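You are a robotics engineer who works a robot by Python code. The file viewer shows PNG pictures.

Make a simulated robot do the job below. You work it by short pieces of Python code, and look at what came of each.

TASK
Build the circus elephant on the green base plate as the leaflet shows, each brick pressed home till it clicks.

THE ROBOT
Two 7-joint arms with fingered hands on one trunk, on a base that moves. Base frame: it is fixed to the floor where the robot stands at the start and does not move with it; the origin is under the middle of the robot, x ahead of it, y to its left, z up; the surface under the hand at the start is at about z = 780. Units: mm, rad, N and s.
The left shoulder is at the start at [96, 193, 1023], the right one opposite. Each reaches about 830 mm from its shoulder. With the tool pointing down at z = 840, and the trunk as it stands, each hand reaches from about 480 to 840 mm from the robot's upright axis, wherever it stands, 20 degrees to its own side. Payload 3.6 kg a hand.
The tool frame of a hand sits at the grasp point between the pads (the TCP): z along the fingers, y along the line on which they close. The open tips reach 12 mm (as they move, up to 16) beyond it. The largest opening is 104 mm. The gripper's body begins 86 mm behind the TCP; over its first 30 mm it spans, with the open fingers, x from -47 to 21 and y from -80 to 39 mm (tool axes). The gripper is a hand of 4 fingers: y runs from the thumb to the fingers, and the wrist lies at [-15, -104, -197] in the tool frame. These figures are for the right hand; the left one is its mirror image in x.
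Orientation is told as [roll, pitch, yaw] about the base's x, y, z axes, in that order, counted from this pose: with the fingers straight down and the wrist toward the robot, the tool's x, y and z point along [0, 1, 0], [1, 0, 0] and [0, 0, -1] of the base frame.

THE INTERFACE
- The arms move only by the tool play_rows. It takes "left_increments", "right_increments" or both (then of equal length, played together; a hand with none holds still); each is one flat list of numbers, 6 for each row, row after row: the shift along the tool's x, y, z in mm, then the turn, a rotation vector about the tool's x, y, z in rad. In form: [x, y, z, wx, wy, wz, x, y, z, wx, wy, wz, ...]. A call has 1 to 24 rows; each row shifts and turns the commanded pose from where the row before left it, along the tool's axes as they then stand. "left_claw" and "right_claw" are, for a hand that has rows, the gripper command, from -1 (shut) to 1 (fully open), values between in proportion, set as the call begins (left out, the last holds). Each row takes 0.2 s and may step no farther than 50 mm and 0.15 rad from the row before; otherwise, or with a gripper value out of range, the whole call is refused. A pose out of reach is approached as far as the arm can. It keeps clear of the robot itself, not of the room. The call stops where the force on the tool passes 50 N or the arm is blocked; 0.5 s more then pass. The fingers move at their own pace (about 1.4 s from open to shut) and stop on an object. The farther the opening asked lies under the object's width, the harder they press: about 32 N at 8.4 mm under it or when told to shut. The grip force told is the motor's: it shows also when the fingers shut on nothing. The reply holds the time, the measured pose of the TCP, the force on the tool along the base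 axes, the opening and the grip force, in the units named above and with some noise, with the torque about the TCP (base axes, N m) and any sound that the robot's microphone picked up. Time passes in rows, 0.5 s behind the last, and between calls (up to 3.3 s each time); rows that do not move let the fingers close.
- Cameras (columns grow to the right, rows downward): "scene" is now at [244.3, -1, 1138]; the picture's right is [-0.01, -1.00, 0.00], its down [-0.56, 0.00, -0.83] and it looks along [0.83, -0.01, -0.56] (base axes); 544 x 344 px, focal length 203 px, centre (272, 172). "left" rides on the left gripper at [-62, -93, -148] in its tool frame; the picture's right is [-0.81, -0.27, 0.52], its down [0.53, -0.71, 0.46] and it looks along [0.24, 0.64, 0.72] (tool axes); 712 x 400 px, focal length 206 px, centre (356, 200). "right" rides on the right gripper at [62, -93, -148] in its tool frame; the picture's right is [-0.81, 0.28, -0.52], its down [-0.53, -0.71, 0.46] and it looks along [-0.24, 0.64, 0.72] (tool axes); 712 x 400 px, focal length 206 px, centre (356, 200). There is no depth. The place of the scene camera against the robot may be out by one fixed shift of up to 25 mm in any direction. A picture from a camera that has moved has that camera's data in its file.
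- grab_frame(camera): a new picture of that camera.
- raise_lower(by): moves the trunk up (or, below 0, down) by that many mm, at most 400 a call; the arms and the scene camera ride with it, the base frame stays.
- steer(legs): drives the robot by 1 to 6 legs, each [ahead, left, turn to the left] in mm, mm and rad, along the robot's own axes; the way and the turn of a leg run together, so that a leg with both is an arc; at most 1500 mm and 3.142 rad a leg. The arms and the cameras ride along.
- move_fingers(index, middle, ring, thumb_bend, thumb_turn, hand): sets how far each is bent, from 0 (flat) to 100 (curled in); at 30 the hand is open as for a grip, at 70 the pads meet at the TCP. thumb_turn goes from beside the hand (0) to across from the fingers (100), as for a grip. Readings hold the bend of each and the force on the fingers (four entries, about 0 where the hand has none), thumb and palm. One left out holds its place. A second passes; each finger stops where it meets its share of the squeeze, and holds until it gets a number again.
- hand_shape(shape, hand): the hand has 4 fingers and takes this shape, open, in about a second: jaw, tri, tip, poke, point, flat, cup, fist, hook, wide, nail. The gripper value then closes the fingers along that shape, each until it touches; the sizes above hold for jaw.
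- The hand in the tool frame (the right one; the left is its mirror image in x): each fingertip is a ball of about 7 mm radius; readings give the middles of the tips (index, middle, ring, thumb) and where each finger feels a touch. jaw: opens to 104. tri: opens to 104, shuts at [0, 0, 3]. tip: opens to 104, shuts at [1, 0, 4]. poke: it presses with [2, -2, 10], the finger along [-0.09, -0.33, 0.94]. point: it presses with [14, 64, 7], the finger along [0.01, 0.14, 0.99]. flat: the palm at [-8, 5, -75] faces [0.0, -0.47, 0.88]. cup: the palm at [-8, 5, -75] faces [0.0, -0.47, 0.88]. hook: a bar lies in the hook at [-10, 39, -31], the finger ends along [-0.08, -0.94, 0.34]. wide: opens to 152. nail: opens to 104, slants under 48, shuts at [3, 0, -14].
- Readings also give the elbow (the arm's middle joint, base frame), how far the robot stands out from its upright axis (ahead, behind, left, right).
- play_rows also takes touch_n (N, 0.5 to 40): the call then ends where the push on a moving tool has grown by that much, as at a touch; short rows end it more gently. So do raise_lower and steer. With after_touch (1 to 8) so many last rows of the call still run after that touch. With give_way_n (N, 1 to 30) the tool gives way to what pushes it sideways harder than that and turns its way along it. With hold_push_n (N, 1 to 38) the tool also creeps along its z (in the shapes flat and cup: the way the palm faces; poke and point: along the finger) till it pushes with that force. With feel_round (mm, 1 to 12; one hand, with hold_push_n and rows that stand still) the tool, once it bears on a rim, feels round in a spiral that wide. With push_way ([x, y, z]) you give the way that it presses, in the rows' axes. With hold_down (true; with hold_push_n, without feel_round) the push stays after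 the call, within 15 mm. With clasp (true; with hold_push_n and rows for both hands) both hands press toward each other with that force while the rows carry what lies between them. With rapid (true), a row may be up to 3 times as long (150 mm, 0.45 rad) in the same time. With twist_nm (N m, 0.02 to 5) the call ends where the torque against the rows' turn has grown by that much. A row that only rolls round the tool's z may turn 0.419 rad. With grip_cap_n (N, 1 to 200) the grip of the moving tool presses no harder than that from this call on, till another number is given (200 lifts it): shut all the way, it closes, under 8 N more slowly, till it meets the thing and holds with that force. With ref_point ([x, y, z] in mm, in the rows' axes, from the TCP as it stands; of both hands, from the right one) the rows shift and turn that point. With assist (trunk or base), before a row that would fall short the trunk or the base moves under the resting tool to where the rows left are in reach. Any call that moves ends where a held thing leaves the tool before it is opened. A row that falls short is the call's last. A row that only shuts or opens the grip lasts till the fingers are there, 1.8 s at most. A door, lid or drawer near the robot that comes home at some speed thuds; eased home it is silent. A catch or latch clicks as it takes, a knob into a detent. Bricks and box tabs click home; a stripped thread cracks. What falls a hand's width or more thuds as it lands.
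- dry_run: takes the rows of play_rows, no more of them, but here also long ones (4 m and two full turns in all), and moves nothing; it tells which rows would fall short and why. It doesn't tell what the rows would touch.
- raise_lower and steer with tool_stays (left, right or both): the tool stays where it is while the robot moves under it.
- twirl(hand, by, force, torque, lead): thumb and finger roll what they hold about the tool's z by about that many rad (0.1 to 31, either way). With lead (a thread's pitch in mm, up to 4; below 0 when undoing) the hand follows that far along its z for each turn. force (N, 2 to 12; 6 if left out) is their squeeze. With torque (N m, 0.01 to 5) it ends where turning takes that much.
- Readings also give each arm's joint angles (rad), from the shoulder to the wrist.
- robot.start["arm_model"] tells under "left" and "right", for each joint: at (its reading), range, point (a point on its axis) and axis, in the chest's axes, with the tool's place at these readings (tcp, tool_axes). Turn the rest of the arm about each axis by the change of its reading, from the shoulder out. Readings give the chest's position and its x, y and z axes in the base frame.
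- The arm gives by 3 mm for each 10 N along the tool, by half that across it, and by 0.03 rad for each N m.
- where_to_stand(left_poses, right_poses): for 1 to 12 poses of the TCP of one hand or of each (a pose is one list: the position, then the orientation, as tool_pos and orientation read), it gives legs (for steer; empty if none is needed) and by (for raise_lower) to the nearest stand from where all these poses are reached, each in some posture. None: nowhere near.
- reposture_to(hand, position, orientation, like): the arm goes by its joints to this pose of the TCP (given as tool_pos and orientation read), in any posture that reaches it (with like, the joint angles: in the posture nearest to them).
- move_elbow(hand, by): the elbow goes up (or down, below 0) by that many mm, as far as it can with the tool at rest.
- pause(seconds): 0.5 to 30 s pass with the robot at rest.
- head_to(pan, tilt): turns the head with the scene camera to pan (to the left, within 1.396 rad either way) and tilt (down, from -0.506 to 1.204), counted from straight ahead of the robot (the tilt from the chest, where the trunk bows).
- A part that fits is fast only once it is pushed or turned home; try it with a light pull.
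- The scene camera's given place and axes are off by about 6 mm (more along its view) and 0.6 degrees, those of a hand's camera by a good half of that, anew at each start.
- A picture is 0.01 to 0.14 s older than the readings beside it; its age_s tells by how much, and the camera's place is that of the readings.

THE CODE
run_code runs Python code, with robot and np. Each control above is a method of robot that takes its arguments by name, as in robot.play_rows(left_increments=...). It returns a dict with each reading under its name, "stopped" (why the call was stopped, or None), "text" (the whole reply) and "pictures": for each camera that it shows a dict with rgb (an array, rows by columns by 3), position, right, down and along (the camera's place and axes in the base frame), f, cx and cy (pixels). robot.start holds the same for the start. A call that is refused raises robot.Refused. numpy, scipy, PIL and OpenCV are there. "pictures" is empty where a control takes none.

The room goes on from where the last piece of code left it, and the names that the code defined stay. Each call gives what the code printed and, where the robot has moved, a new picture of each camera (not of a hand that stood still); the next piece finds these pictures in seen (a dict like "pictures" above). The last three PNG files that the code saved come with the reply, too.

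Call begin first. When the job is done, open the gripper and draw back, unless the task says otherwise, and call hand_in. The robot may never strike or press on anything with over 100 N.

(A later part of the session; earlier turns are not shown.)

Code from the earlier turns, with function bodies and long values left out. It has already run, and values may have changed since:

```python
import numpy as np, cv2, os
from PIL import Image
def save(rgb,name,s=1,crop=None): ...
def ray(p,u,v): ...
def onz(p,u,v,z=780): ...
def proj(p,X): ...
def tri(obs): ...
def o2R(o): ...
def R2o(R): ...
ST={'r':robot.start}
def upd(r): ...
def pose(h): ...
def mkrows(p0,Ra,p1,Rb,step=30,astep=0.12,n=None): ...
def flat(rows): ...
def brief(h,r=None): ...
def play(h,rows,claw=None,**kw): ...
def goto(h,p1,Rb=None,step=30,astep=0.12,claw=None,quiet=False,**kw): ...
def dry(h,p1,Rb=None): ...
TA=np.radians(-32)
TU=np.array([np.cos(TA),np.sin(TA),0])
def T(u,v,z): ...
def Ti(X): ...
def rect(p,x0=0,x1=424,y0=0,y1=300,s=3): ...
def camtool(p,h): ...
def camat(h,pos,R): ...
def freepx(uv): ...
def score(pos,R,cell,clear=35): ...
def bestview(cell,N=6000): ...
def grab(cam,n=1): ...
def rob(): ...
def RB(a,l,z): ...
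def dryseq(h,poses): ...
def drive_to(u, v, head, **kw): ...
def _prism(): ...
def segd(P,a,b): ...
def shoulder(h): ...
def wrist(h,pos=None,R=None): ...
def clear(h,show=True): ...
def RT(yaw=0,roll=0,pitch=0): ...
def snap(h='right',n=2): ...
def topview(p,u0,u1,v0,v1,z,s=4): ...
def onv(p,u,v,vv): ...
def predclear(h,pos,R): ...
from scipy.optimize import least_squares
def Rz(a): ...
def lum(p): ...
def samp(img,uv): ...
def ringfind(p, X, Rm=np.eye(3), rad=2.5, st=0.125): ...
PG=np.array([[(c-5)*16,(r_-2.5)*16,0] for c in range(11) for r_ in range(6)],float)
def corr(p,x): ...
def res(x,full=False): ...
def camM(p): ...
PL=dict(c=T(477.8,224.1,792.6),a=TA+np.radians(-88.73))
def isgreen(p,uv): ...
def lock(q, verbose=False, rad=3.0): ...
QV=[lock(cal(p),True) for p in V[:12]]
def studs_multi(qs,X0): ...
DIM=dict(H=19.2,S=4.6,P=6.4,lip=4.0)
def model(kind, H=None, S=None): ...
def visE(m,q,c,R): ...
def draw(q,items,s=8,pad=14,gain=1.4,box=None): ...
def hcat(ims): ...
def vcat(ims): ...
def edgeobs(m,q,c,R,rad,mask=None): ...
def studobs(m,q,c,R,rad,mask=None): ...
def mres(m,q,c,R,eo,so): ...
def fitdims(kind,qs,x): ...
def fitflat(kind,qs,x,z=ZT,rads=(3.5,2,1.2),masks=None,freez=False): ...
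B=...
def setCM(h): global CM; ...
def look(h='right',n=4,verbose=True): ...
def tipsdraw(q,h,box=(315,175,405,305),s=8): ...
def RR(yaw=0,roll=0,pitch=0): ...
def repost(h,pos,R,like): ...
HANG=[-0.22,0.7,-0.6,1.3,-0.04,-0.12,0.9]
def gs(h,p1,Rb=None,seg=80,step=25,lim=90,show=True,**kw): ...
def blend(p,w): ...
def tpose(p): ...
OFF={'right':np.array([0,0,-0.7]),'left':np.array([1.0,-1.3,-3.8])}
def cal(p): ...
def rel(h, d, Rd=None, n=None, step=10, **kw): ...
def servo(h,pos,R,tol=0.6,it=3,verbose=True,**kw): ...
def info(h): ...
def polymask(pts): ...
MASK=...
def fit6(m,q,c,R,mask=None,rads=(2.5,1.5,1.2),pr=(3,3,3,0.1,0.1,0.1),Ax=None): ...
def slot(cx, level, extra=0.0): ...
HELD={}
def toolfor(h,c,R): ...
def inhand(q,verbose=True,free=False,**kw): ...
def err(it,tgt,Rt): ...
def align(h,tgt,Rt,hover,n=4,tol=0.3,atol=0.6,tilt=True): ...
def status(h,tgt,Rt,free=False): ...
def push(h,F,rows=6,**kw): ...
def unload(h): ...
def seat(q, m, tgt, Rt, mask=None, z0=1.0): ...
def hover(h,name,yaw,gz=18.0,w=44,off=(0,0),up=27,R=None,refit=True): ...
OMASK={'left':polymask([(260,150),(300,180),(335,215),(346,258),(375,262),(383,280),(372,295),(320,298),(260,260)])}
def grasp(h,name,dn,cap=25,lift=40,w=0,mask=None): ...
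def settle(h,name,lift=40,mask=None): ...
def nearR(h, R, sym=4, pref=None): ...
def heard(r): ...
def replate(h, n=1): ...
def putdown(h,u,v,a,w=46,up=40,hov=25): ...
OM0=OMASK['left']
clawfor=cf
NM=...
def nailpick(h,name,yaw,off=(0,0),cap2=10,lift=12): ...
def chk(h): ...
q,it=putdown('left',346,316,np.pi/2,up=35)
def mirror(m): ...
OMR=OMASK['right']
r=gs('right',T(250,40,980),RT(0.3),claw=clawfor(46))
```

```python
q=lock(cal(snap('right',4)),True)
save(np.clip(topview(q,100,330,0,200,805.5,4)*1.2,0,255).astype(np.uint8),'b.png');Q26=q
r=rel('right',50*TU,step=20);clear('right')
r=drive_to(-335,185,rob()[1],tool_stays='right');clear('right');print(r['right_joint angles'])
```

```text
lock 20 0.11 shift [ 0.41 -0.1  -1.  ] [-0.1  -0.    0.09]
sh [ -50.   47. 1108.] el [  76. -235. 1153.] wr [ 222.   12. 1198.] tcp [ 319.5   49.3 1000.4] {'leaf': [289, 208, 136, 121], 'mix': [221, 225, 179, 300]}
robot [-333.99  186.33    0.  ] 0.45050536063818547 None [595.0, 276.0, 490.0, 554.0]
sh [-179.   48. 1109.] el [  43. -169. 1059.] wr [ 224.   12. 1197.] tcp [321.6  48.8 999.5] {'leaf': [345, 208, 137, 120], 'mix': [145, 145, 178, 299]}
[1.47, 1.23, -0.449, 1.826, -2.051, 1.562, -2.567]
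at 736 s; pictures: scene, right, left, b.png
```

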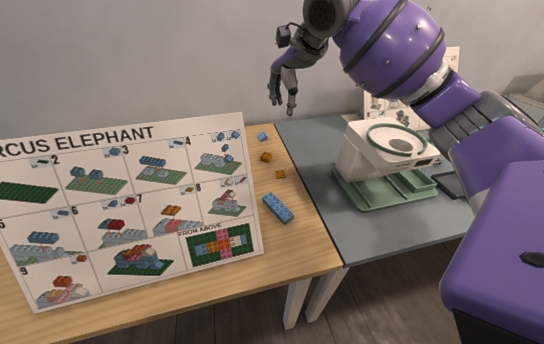

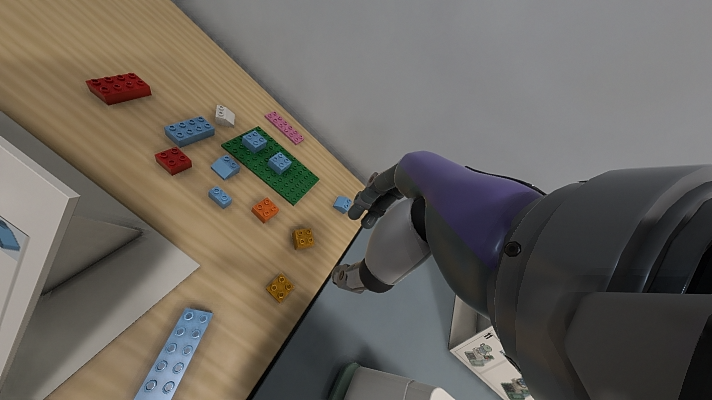

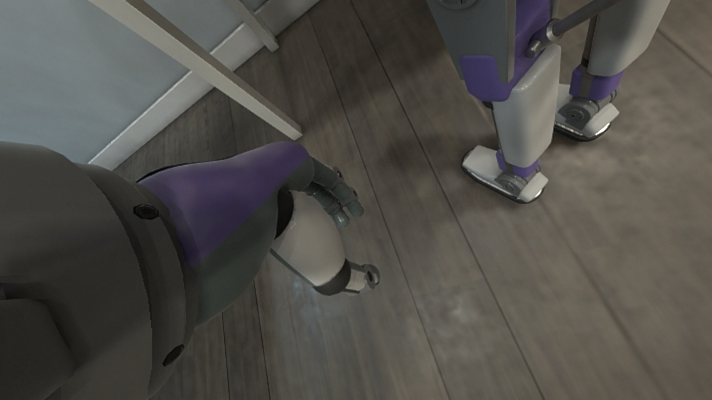

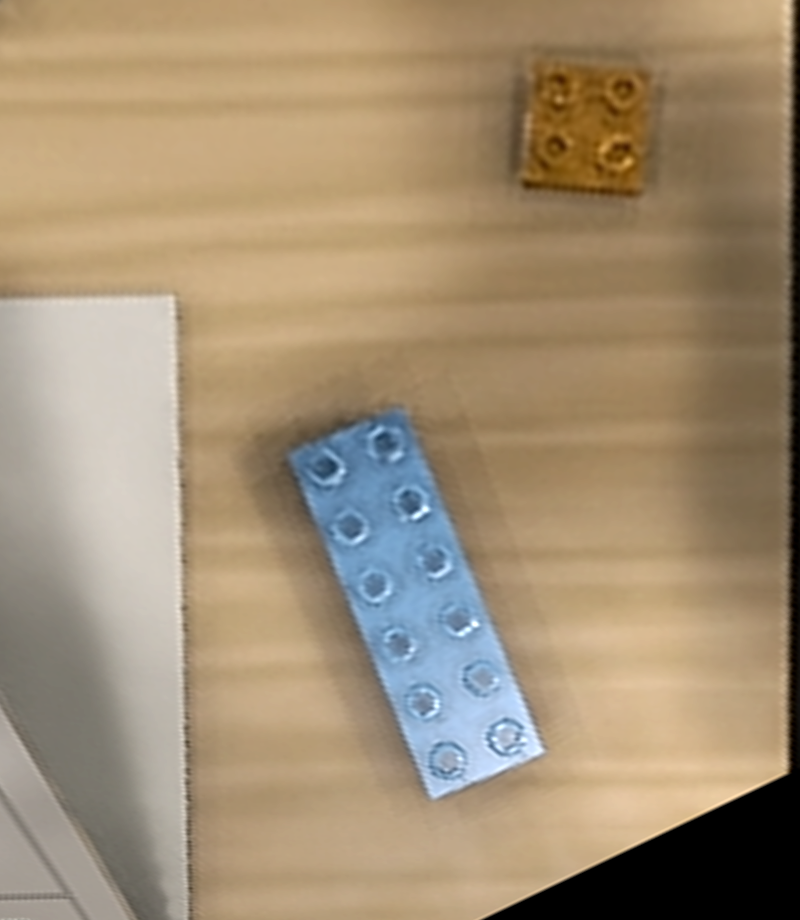

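```python
x,it=fitflat((6,2,'H'),[Q26],[179.5,96,np.radians(22.3)]);B['b26']=((6,2,'H'),x[:3]);print(x)
print('rib',Ti(onz(QV[11],305/3,1012/3,782)),Ti(onz(QV[11],0,1075/3,782)),Ti(onz(seen['right'],140,231,782)))
yw=x[2]+np.pi/2
print(dryseq('right',[(T(230,50,900),RT(1.2)),(T(185,80,850),RT(yw)),(T(x[0],x[1],798),RT(yw))]),predclear('right',T(x[0],x[1],798),RT(yw)))
```

```text
[179.27  96.14   0.39 781.7 ]
rib [250.63 242.36 782.  ] [189.69 243.58 782.  ] [249.4 243.4 782. ]
right hand would fall short: row 5, 6, 7, 8, 9, 10, 11, 12, 13, 14, 15, 16 (row 5: joint 7 at its end (1 is at the shoulder); short by 18.0 mm and 0.122 rad; another posture of the arm reaches the last pose; with assist the robot looks for a place from which the rows are in reach)
right fingertips at the last pose, as now bent (base frame): [[624.0, 81.0, 795.0], [641.0, 79.0, 795.0], [650.0, 39.0, 854.0], [622.0, 20.0, 796.0]] {'el': array([  26., -186., 1065.]), 'D': 429, 'leaf': [359, 154, 89, 172], 'mix': [159, 102]}
at 736 s; pictures: scene
```

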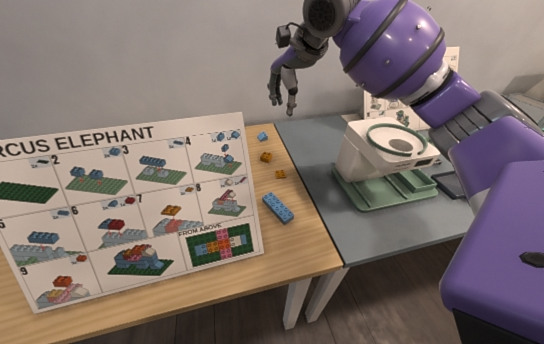

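```python
r=gs('right',T(320,-40,1080),RT(0.2))
r=drive_to(-760,185,rob()[1]);clear('right')
p_,R_x=pose('right')
r=repost('right',p_,RT(0.5),[1.7,1.1,-0.9,1.85,1.15,-1.6,0.6])
r=drive_to(-335,185,rob()[1]);clear('right')
print(dryseq('right',[(T(230,50,900),RT(1.2)),(T(185,80,850),RT(yw)),(T(x[0],x[1],798),RT(yw))]))
```

```text
sh [-180.   48. 1109.] el [  30. -185. 1091.] wr [ 220.  -75. 1278.] tcp [ 319.   -39.7 1080.5] {'leaf': [363, 320, 220, 237], 'mix': [180, 180, 168, 321]}
robot [-764.75  182.94    0.  ] 0.44550536063818547 None [557.0, 276.0, 490.0, 570.0]
sh [-606.   44. 1108.] el [-395. -186. 1092.] wr [-205.  -78. 1277.] tcp [-105.9  -42.7 1080. ] {'leaf': [656, 538, 362, 492], 'mix': [530, 469, 272, 453]}
right t 745.5 pos [312.6, 83.3, 1079.6] ori [0.004, 0.002, -0.056] F [0.2, 0.6, 0.0] w 44.6 gf 0.1 elb [-29.2, 114.0, 1113.6] stop None
[1.902, 1.408, -0.724, 1.52, 1.482, -1.541, 0.014] [560.0, 276.0, 490.0, 581.0]
robot [-326.01  186.01    0.  ] 0.44350536063818546 None [561.0, 276.0, 490.0, 581.0]
sh [-172.   49. 1109.] el [  22. -195. 1115.] wr [ 245. -103. 1278.] tcp [ 329.1  -39.1 1080.9] {'leaf': [369, 341, 224, 259], 'mix': [204, 204, 169, 311]}
every row is in reach
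right fingertips at the last pose, as now bent (base frame): [[625.0, 81.0, 793.0], [642.0, 78.0, 793.0], [651.0, 39.0, 852.0], [623.0, 20.0, 794.0]]
at 748 s; pictures: scene, right, left
```

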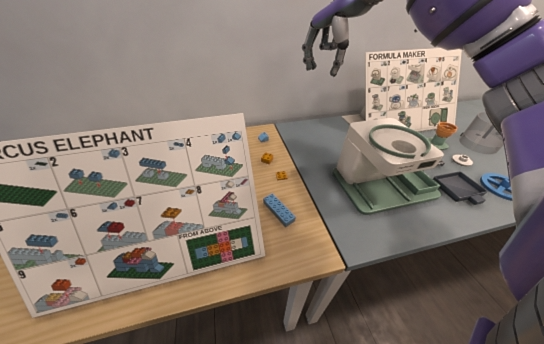

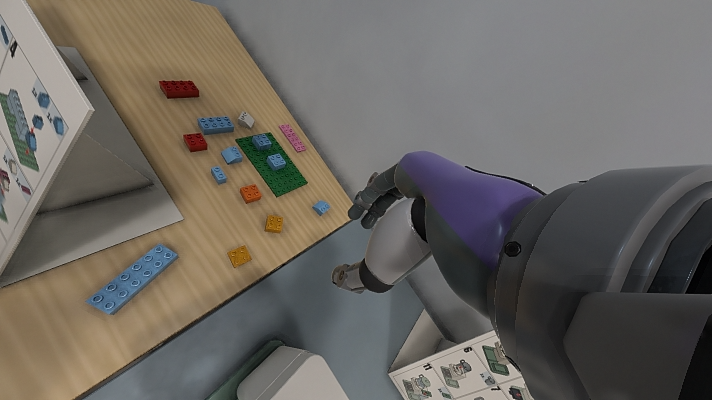

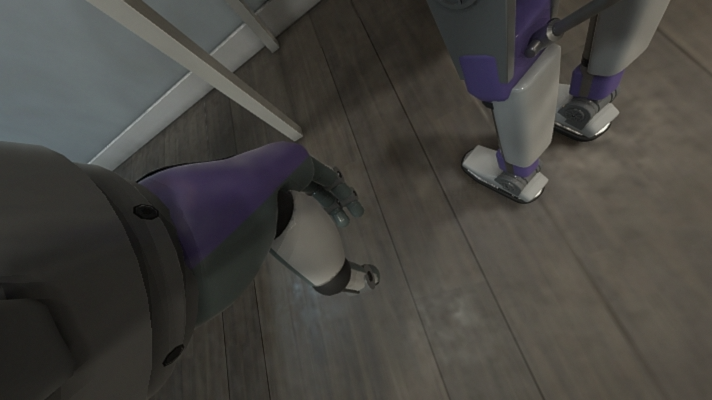

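```python
r=gs('right',T(270,20,980),RT(0.9))
r=gs('right',T(220,45,890),RT(1.5))
r=gs('right',T(195,65,845),RT(yw));print(r['right_joint angles'])
q,it,dn=hover('right','b26',yw,gz=16.5,w=46,up=22)
save(hcat([draw(q,[it],6,20),tipsdraw(q,'right',s=6)]),'b.png')
```

```text
sh [-172.   49. 1109.] el [ -21. -227. 1119.] wr [ 216.  -71. 1177.] tcp [269.8  20.2 980.3] {'leaf': [384, 261, 154, 199], 'mix': [230, 214, 143, 222]}
sh [-172.   49. 1109.] el [ -13. -218. 1104.] wr [ 231.  -57. 1085.] tcp [222.3  46.8 887.6] {'leaf': [381, 216, 109, 206], 'mix': [213, 160, 123, 128]}
sh [-172.   49. 1109.] el [  17. -200. 1072.] wr [ 248.  -27. 1041.] tcp [195.9  64.1 844.3] {'leaf': [364, 185, 98, 204], 'mix': [170, 125, 126, 91]}
[1.436, 1.421, -1.002, 1.737, 2.084, -1.271, -1.339]
sh [-173.   48. 1110.] el [  25. -190. 1067.] wr [ 232.    6. 1024.] tcp [178.8  96.4 827.3] {'leaf': [360, 151, 81, 173], 'mix': [161, 118, 149, 109]}
lock failed 3
 hover None [178.8  95.4] 22.4 [ 1.8 -1.5 -7.3] 0.2
lock failed 2
 hover None [180.1  96.3] 22.5 [-0.6 -0.4  0.2] 0.3
at 757 s; pictures: scene, right, b.png
```

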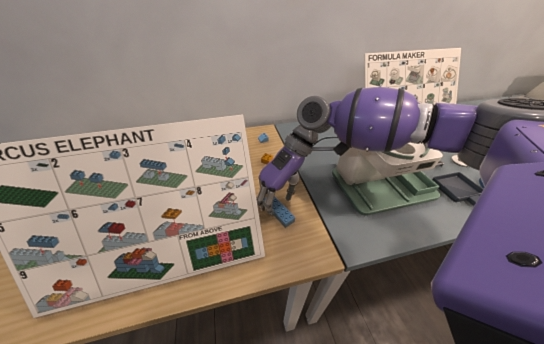

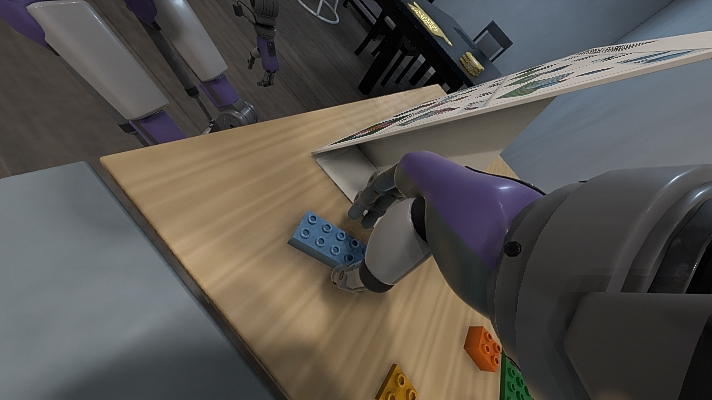

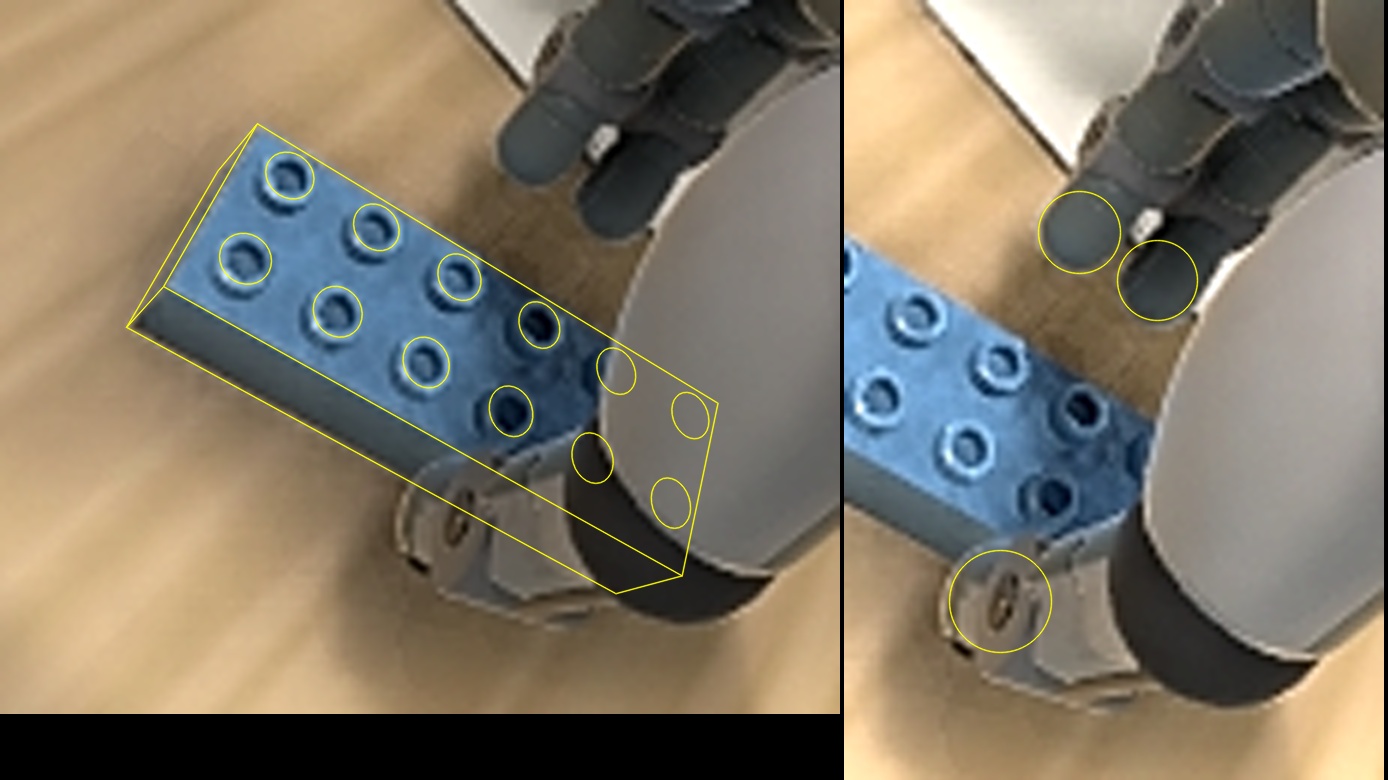

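```python
q=grasp('right','b26',dn,cap=200,lift=20);chk('right')
r=gs('right',T(215,55,850),RT(1.7))
r=gs('right',T(330,60,880),RT(0.9));chk('right')
r=drive_to(-200,190,rob()[1],tool_stays='right');clear('right');chk('right')
Image.open('a.png').resize((1200,int(1200*Image.open('a.png').height/Image.open('a.png').width))).save('c.png');os.remove('a.png')
```

```text
right w 23.2 gf 32.3 ff [13.8, 16.0, 0.1, 0.1, 29.8, 0.0] F [0.5, 0.3, 0.4] tips [[8.8, 20.3, 3.9], [-6.8, 20.5, 3.7], [-24.5, -7.0, -63.3], [0.8, -20.4, 2.4]] stop None
   > right_touch: [[9.2, 15.8, 3.5], [-6.9, 17.2, 3.7], -, [0.5, -14.6, 1.8]]
lock failed 0
 expect [-0.81 -0.81 17.26]
 inhand [-0.58  0.59 17.3 ] rpy [  0.7  -0.9 109.7] 33 6 0.52 [0.46 0.23 0.15] [0.4 0.9 0.5]
lock failed 2
 inhand [ 0.26  0.87 18.05] rpy [  0.4   0.6 109.6] 32 6 0.44 [0.45 0.4  0.62] [0.5 0.9 0.5]
 inhand [ 0.03  0.46 17.28] rpy [  0.5  -0.2 109.2] 31 6 0.5 [0.49 0.23 0.15] [0.5 0.9 0.5]
23.0 [14.3, 15.1, 0.1, 0.0, 29.3, 0.0]
 grip 23.0 [14.3, 15.1, 0.1, 0.0, 29.3, 0.0] []
sh [-173.   48. 1110.] el [   7. -204. 1091.] wr [ 244.  -45. 1046.] tcp [214.7  56.1 849.2] {'leaf': [373, 201, 101, 204], 'mix': [191, 130, 115, 96]}
sh [-173.   48. 1110.] el [  32. -185. 1073.] wr [ 278.  -31. 1076.] tcp [330.3  60.3 879.5] {'leaf': [357, 197, 138, 131], 'mix': [162, 144, 137, 170]}
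 grip 22.8 [14.7, 14.6, 0.0, 0.1, 29.3, 0.0] []
robot [-202.43  196.01    0.  ] 0.44550536063818547 None [481.0, 277.0, 491.0, 570.0]
sh [ -47.   54. 1106.] el [  76. -236. 1135.] wr [ 276.  -31. 1076.] tcp [328.1  60.7 879.4] {'leaf': [283, 196, 136, 130], 'mix': [207, 163, 138, 170]}
 grip 22.5 [14.9, 15.8, 0.0, 0.0, 30.7, 0.0] []
at 770 s; pictures: scene, right, left, c.png
```

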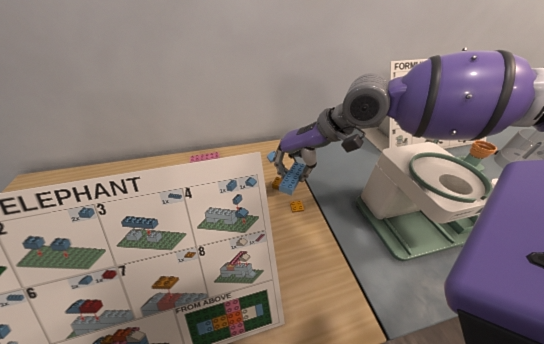

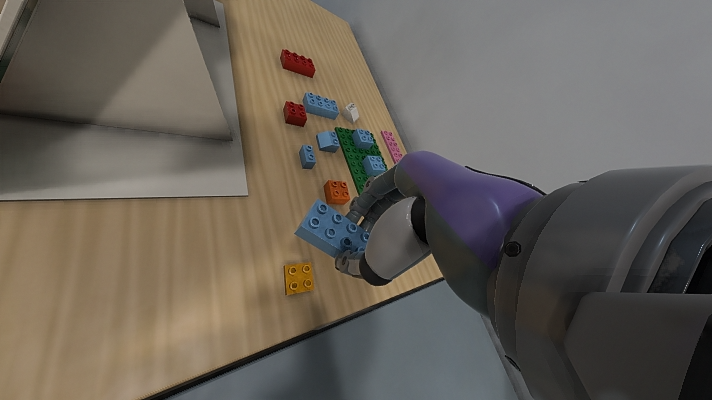

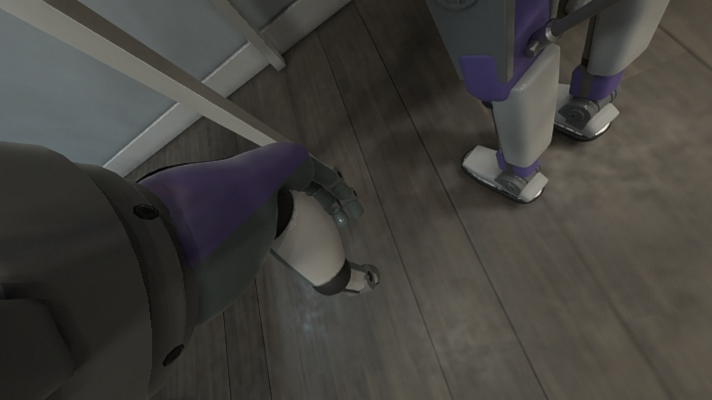

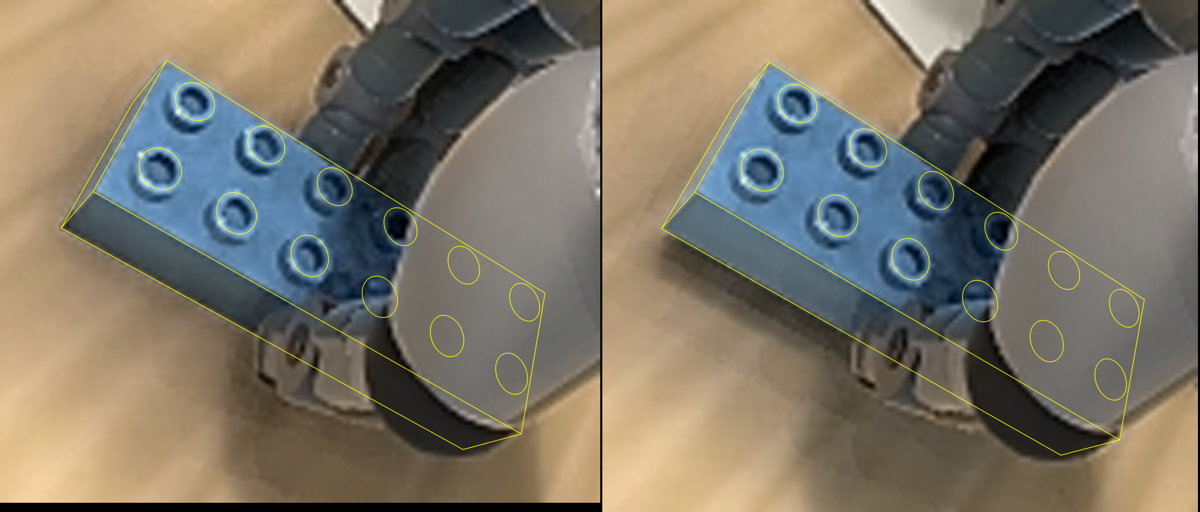

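```python
def lock(q,verbose=False,rad=3.0):
    Rp=Rz(PL['a']);Xs=PL['c']+PG@Rp.T;q0=q;x=np.zeros(6);M=camM(q)
    for it in range(2):
        ks=[];uvs=[]
        for k,X in enumerate(Xs):
            if (X-q['position'])@q['along']<30 or not isgreen(q,proj(q,X)[0]): continue
            Y,s=ringfind(q,X,Rp,rad if it==0 else 1.2)
            if s>0.05: ks.append(k);uvs.append(proj(q,Y)[0])
        if len(ks)<6:
            if verbose: print('lock failed',len(ks))
            return q0
        uvs=np.array(uvs)
        def f(x):
            r=(proj(corr(q0,x),Xs[ks])-uvs).ravel()/0.2
            return np.r_[np.sign(r)*np.sqrt(np.log1p(r*r)),(M@x[:3])/[1.5,1.5,0.9],(M@x[3:])/[0.002,0.002,0.007]]
        s=least_squares(f,x,x_scale=[1,1,1,.005,.005,.005]);x=s.x;q=corr(q0,x)
    q['n']=len(ks);q['rms']=np.sqrt(np.median(s.fun[:-6]**2))*0.2;q['ks']=ks
    if verbose: print('lock',len(ks),round(q['rms'],2),'shift',(Rz(-TA)@(q['position']-q0['position'])).round(2),np.degrees(M@x[3:]).round(2))
    return q
r=gs('right',T(470,130,885),RT(0.1));q=replate('right');q=lock(q,True)
its=[seat(q,model((2,2,'H')),slot(c,0),Rz(PL['a']),z0=0) for c in(1.5,5.5)]
inhand(q)
tgt=slot(3.5,1);Rt=nearR('right',Rz(PL['a']),2,RT(0))
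pos,Rtool=toolfor('right',tgt+[0,0,28],Rt);print(Ti(pos),R2o(Rz(-TA)@Rtool),predclear('right',pos-[0,0,28],Rtool))
r=gs('right',pos+OFF['right'],Rtool)
q,it=align('right',tgt,Rt,8.0)
def ctx(q,it,tgt,Rt,s=7,pad=25): return draw(q,[it,(it[0],tgt,Rt)],s,pad)
save(ctx(q,it,tgt,Rt),'b.png')
```

```text
sh [ -46.   54. 1106.] el [ 199. -128. 1044.] wr [ 367.  105. 1079.] tcp [468.5 129.6 881.7] {'leaf': [239, 148, 155, 144], 'mix': [114, 114, 259, 320]}
plate 32 [478.07 223.39 792.6 ] -87.11
lock 32 0.02 shift [ 0.23 -0.12 -0.07] [0.05 0.02 0.01]
 seat 32 [-0.01  0.07  0.48] [ 0.6  0.1 -0. ] 52 4 0.45 sd z 0.39
 seat 32 [0.03 0.05 0.62] [ 0.8 -0.2  0.1] 32 4 0.27 sd z 0.52
 inhand [-0.21  0.38 17.3 ] rpy [ 0.9 -0.9  1.9] 32 6 0.62 [0.43 0.23 0.15] [0.5 0.8 0.5]
[476.7  247.36 852.51] [0.01 0.01 0.07] {'el': array([ 246.,  -33., 1039.]), 'D': 463, 'leaf': [174, 107, 155, 162], 'mix': [136, 136]}
sh [ -46.   54. 1103.] el [ 243.  -29. 1015.] wr [ 378.  223. 1051.] tcp [477.4 246.7 852.5] {'leaf': [169, 105, 155, 158], 'mix': [121, 121, 362, 429]}
 align 26 [ 0.51 -0.84 28.91] [-0.3  0.6  0.8] [ 0.2  0.3 17.3]
 align 26 [0.07 0.54 7.53] [ 0.3 -0.1 -0.2] [ 0.2  0.3 17.3]
 align 26 [ 0.3  -0.06  7.68] [-0.2  0.2  0.1] [ 0.2  0.4 17.3]
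at 779 s; pictures: scene, right, b.png
```

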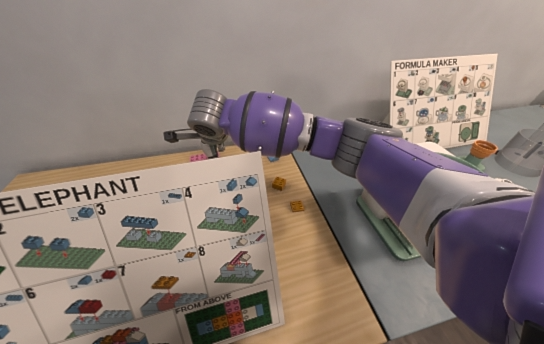

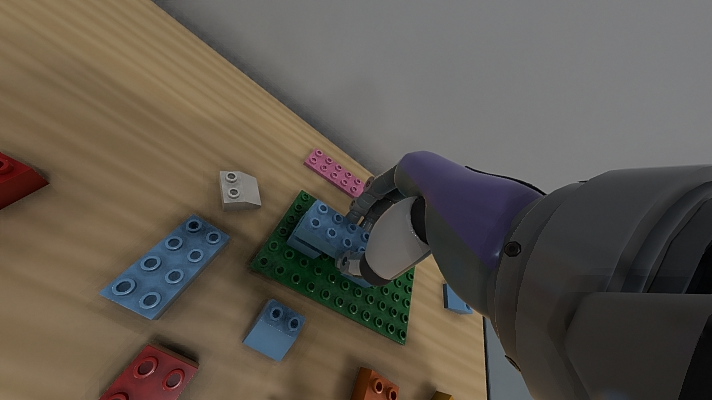

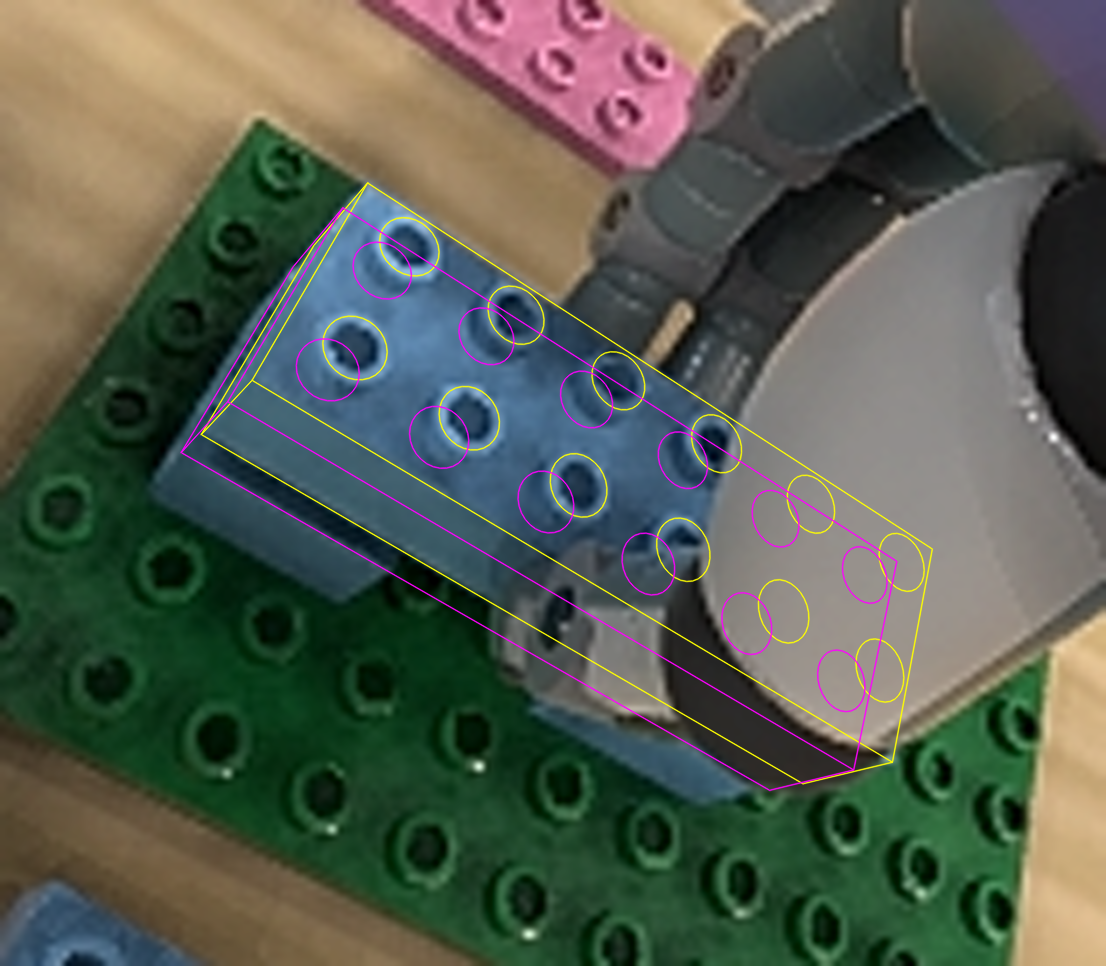

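```python
def touchdown(h,tgt,Rt,d=9):
    r=rel(h,[0,0,-d],n=int(2*d),touch_n=3);print(' touch',r['stopped'] is not None,heard(r));return status(h,tgt,Rt)
q,it=touchdown('right',tgt,Rt)
r=push('right',14,rows=8)
q,it=status('right',tgt,Rt)
save(ctx(q,it,tgt,Rt),'b.png')
```

```text
touch True []
 at 26 [0.3  0.6  3.19] [ 0.  -0.5 -0. ] inhand [-0.1  0.5 17.3] F [0.2, 0.6, 0.2] tcp [477.3 247.1 827.7]
right w 23.3 gf 32.0 ff [14.8, 15.4, 0.0, 0.1, 33.4, 0.0] F [-2.9, 1.0, 13.0] tips [[8.7, 20.3, 3.0], [-7.8, 20.1, 2.9], [-25.3, -3.3, -65.9], [0.5, -19.2, 3.6]] stop None
   > right_touch: [[8.4, 15.9, 3.0], [-7.9, 16.3, 2.4], -, [0.3, -15.5, 3.3]]
 at 26 [0.62 1.17 1.88] [ 0.4 -0.8 -0.2] inhand [-0.7  0.5 17.2] F [-3.6, 0.2, 12.7] tcp [477.7 247.4 826.3]
at 785 s; pictures: scene, right, b.png
```

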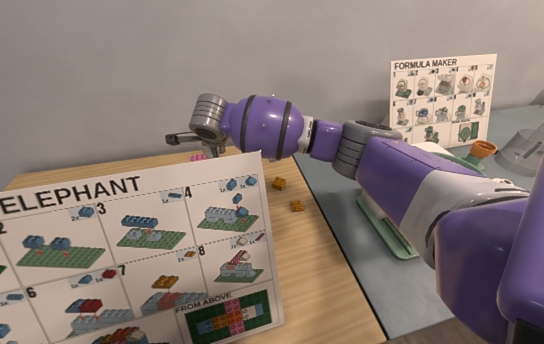

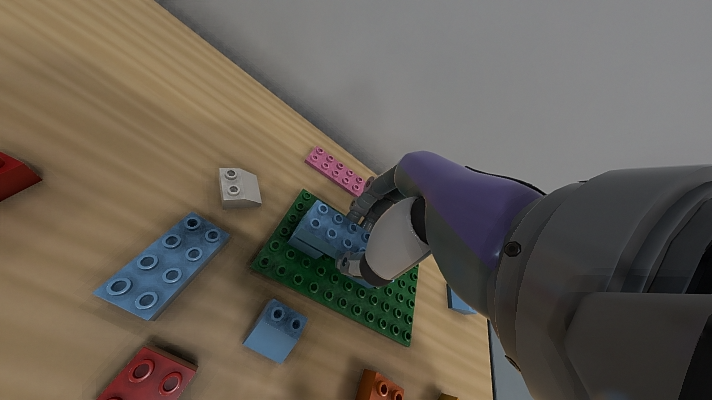

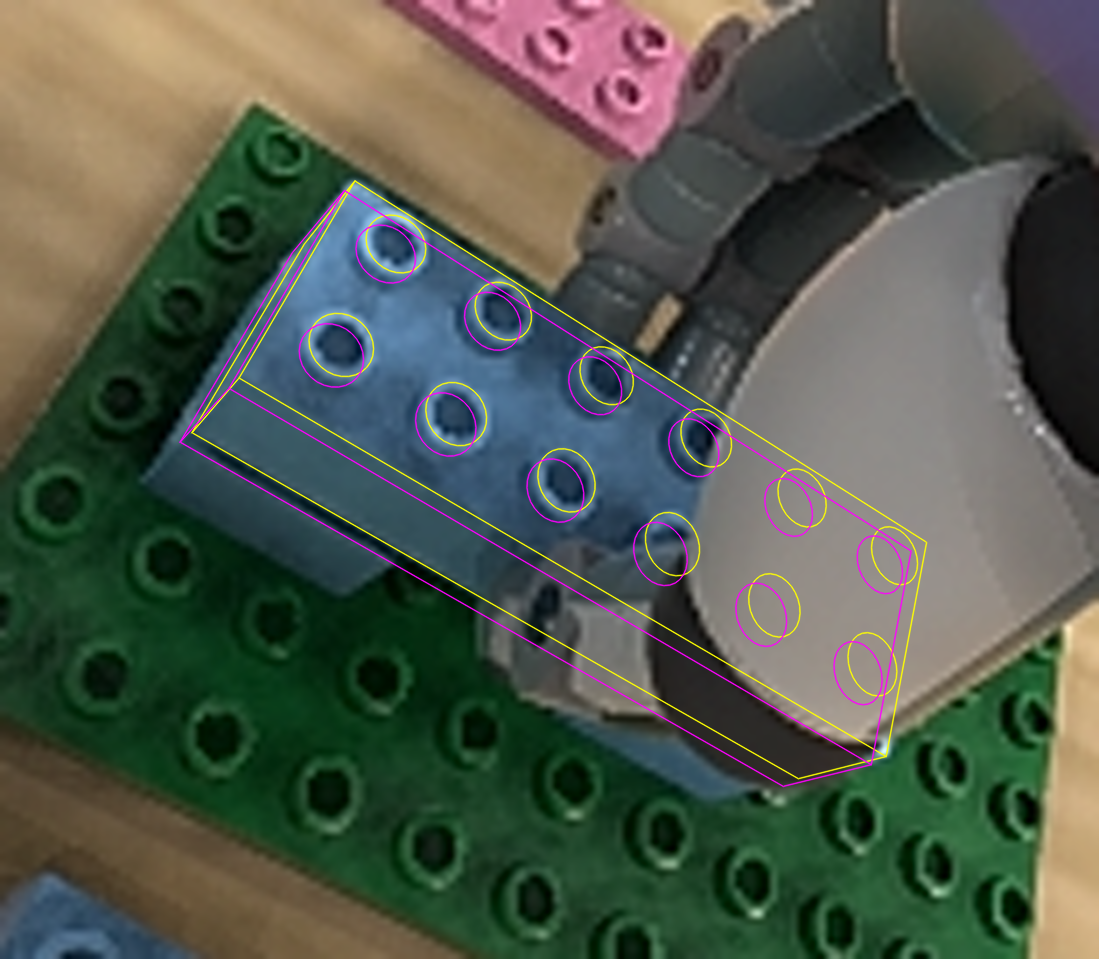

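```python
r=push('right',28,rows=8)
q,it=status('right',tgt,Rt)
save(ctx(q,it,tgt,Rt),'b.png')
```

```text
right w 24.1 gf 32.2 ff [16.2, 17.2, 0.0, 0.0, 36.4, 0.1] F [-3.9, -0.8, 26.8] tips [[8.9, 19.1, 2.4], [-7.7, 19.3, 3.3], [-25.3, -3.3, -65.9], [1.2, -21.3, 3.8]] stop None
   > right_touch: [[9.1, 15.4, 2.5], [-7.5, 15.3, 2.6], -, [1.3, -16.9, 3.3]]
   > heard: click
 at 26 [ 0.26  2.22 -2.8 ] [1.5 0.8 0.4] inhand [-0.9  0.8 17.2] F [-4.4, -0.2, 27.4] tcp [478.2 247.9 821.6]
at 787 s; pictures: scene, right, b.png
```

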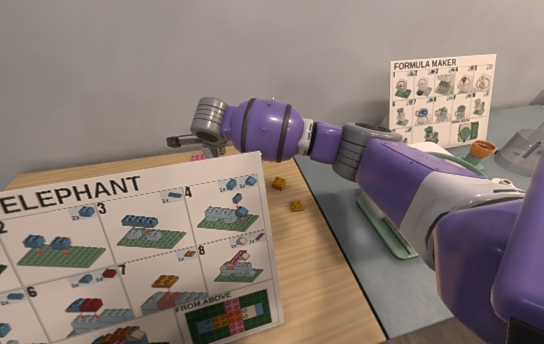

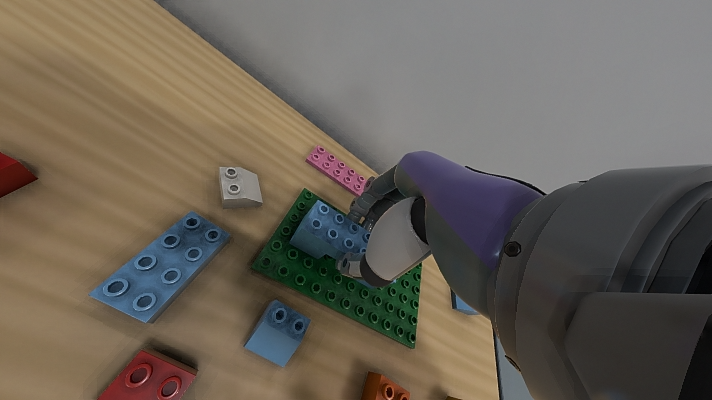

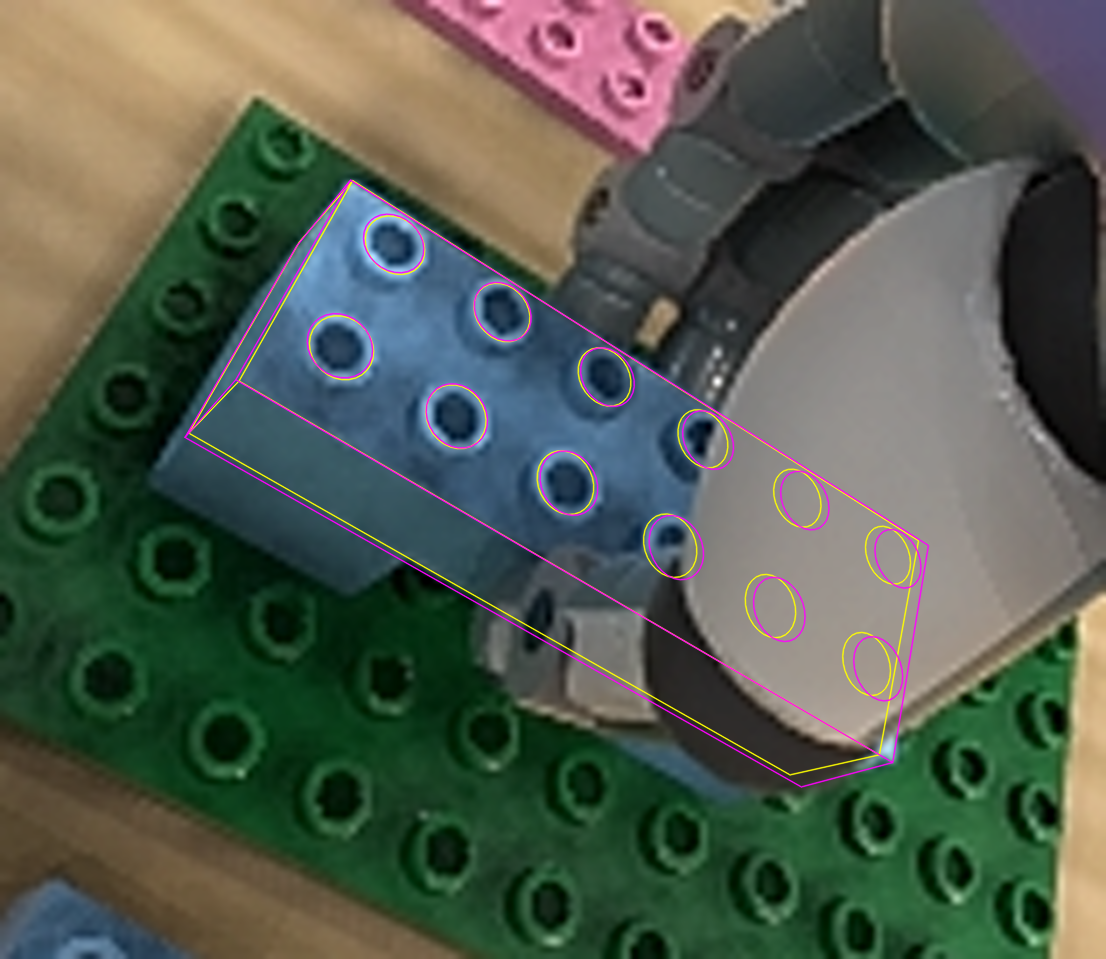

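```python
def release(h,w=46,up=30):
    unload(h);r=play(h,[[0]*6]*5,claw=clawfor(w));a=heard(r);r=rel(h,[0,0,up],step=6);print(' released',a,heard(r),r[h+'_wrist_force']);HELD.pop(h,None)
def toppress(h,X,F,yaw=None,w=3,rows=8,R=None):
    # X: point on the plane of the stud tops
    R=RT(PL['a']-TA+np.pi/2 if yaw is None else yaw) if R is None else R
    r=gs(h,X+[0,0,11+14]+OFF[h],R,claw=clawfor(w),show=False);r=play(h,[[0]*6]*3)
    q=servo(h,X+[0,0,11+9],R,tol=0.8,it=2,verbose=False)
    r=rel(h,[0,0,-18],n=18,touch_n=3);z0=tpose(look(h,2,False))[0][2]-X[2]
    assert r['stopped'],'no touch'
    way=pose(h)[1].T@np.array([0,0,-1.]);r=play(h,[[0]*6]*rows,hold_push_n=F,push_way=[float(x) for x in way])
    z1=tpose(look(h,2,False))[0][2]-X[2];print(' press',round(z0,1),'->',round(z1,1),r[h+'_wrist_force'],r[h+'_finger forces'],heard(r),r['stopped'])
    r=rel(h,[0,0,F*0.3+16],step=5);print('  up',heard(r))
release('right')
m26=model((6,2,'H'))
q=look('right');seat(q,m26,slot(3.5,1),Rz(PL['a']),mask=OMR,z0=0.5)
for c in(5.5,1.5): toppress('right',slot(c,2,4.6),28)
r=gs('right',T(490,170,880),RT(0.05),claw=clawfor(46));q=replate('right');q=lock(q,True)
it=seat(q,m26,slot(3.5,1),Rz(PL['a']),mask=OMR,z0=0.5);save(draw(q,[it],7,30),'b.png')
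```

```text
unloaded [-0.2  1.6  5.7]
 released [] [] [0.9, -0.4, 0.3]
lock 22 0.07 shift [2.94 2.6  0.48] [ 0.01 -0.06 -0.63]
 seat 22 [-0.01  0.05  0.17] [ 0.6 -0.3 -0. ] 31 7 0.29 sd z 0.33
 press 10.9 -> 9.6 [-2.0, 0.6, 28.5] [21.5, 8.3, 0.1, 0.0, 5.0, 0.0] [] None
  up []
 press 10.8 -> 6.3 [-5.2, -0.2, 27.3] [0.0, 0.0, 0.0, 0.0, 27.9, 0.0] [] None
  up []
Traceback (most recent call last):
  File "code95", line 18, in <module>
    r=gs('right',T(490,170,880),RT(0.05),claw=clawfor(46));q=replate('right');q=lock(q,True)
  File "code40", line 11, in gs
    raise RuntimeError('not clear %s at %s'%(c,Ti(pi)))
RuntimeError: not clear {'el': array([218., -72., 998.]), 'D': 444, 'leaf': [200, 134, 166, 169], 'mix': [81, 81]} at [490. 170. 880.]
at 822 s; pictures: scene, right
```

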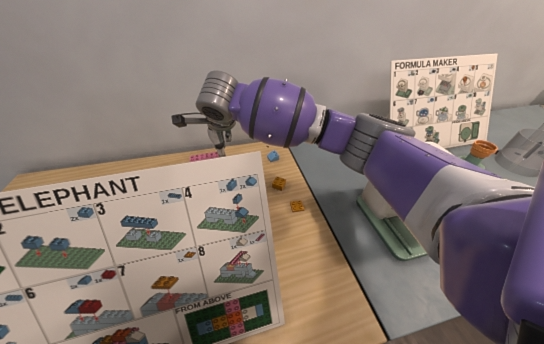

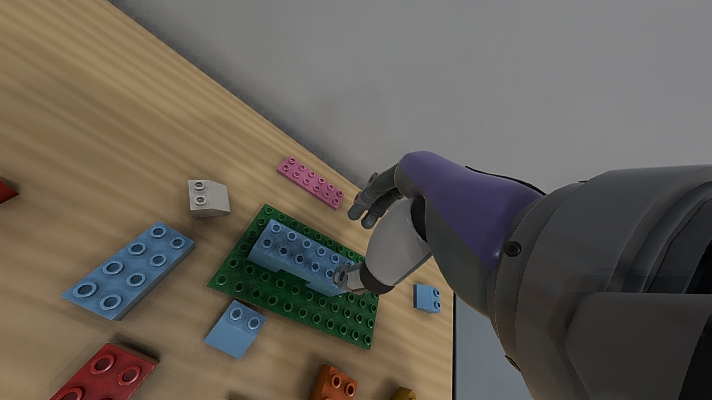

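```python
_gs=gs
def elbowup(z=1085):
    e=ST['r']['right_elbow'][2]
    if e<z-25: r=upd(robot.move_elbow(hand='right',by=float(z-e)));print(' elbow',e,'->',r['right_elbow'][2])
def gs(h,p1,Rb=None,**kw):
    if h=='right': elbowup()
    return _gs(h,p1,Rb,**kw)
r=gs('right',T(490,150,885),RT(0.05),claw=clawfor(46));q=replate('right');q=lock(q,True)
it=seat(q,m26,slot(3.5,1),Rz(PL['a']),mask=OMR,z0=0.5);ims=[draw(q,[it],5,30)]
qs=[]
for u,v,z,yw in[(500,20,870,0.1),(490,30,870,-0.6),(530,30,880,0.8)]:
    r=gs('right',T(u,v,z),RT(yw));qs.append(look('right'))
for lip in(4,5,6,6.4,7):
    DIM['lip']=lip;x,it=fitflat('slope',qs,B['sl'][1]);m,c,R=it
    rr=np.concatenate([mres(m,q,c,R,edgeobs(m,q,c,R,1.5),studobs(m,q,c,R,1.2)) for q in qs]);print(lip,x,np.mean(np.log1p(rr**2)),len(rr))
DIM['lip']=6;x,it=fitflat('slope',qs,B['sl'][1]);B['sl']=('slope',x[:3])
save(vcat([ims[0],hcat([draw(q,[it],10,8) for q in qs])]),'b.png')
```

```text
elbow 1010.2 -> 1090.4
sh [ -46.   54. 1102.] el [ 217. -111. 1094.] wr [ 383.  129. 1081.] tcp [486.7 150.6 883.8] {'leaf': [233, 151, 165, 165], 'mix': [164, 163, 286, 348]}
plate 3 [478.35 224.04 792.6 ] -91.5
lock failed 5
 seat None [ 0.   -0.   -1.68] [-1.   1.1 -0.3] 36 4 1.21 sd z 0.47
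sh [ -45.   56. 1102.] el [ 165. -175. 1098.] wr [ 398.   -5. 1067.] tcp [500.5  20.5 870.4] {'leaf': [265, 234, 239, 194], 'mix': [168, 154, 184, 227]}
lock 6 0.18 shift [ 0.94 -0.1  -0.73] [-0.07  0.01  0.3 ]
sh [ -45.   56. 1102.] el [ 202. -139. 1094.] wr [ 395.   75. 1067.] tcp [489.2  27.9 870.2] {'leaf': [247, 183, 190, 224], 'mix': [164, 160, 215, 298]}
lock failed 2
sh [ -46.   55. 1101.] el [ 195. -149. 1093.] wr [ 469.  -53. 1078.] tcp [530.2  31.5 880.4] {'leaf': [253, 281, 305, 244], 'mix': [163, 156, 216, 191]}
lock failed 5
4 [518.72  61.73   1.73 781.7 ] 0.36784252038849624 121
5 [518.68  61.66   1.74 781.7 ] 0.3753620274655513 127
6 [518.64  61.57   1.74 781.7 ] 0.31974702463480376 128
6.4 [518.63  61.52   1.74 781.7 ] 0.3197380662042119 127
7 [518.56  61.53   1.75 781.7 ] 0.28758464482049517 128
at 834 s; pictures: scene, right, b.png
```

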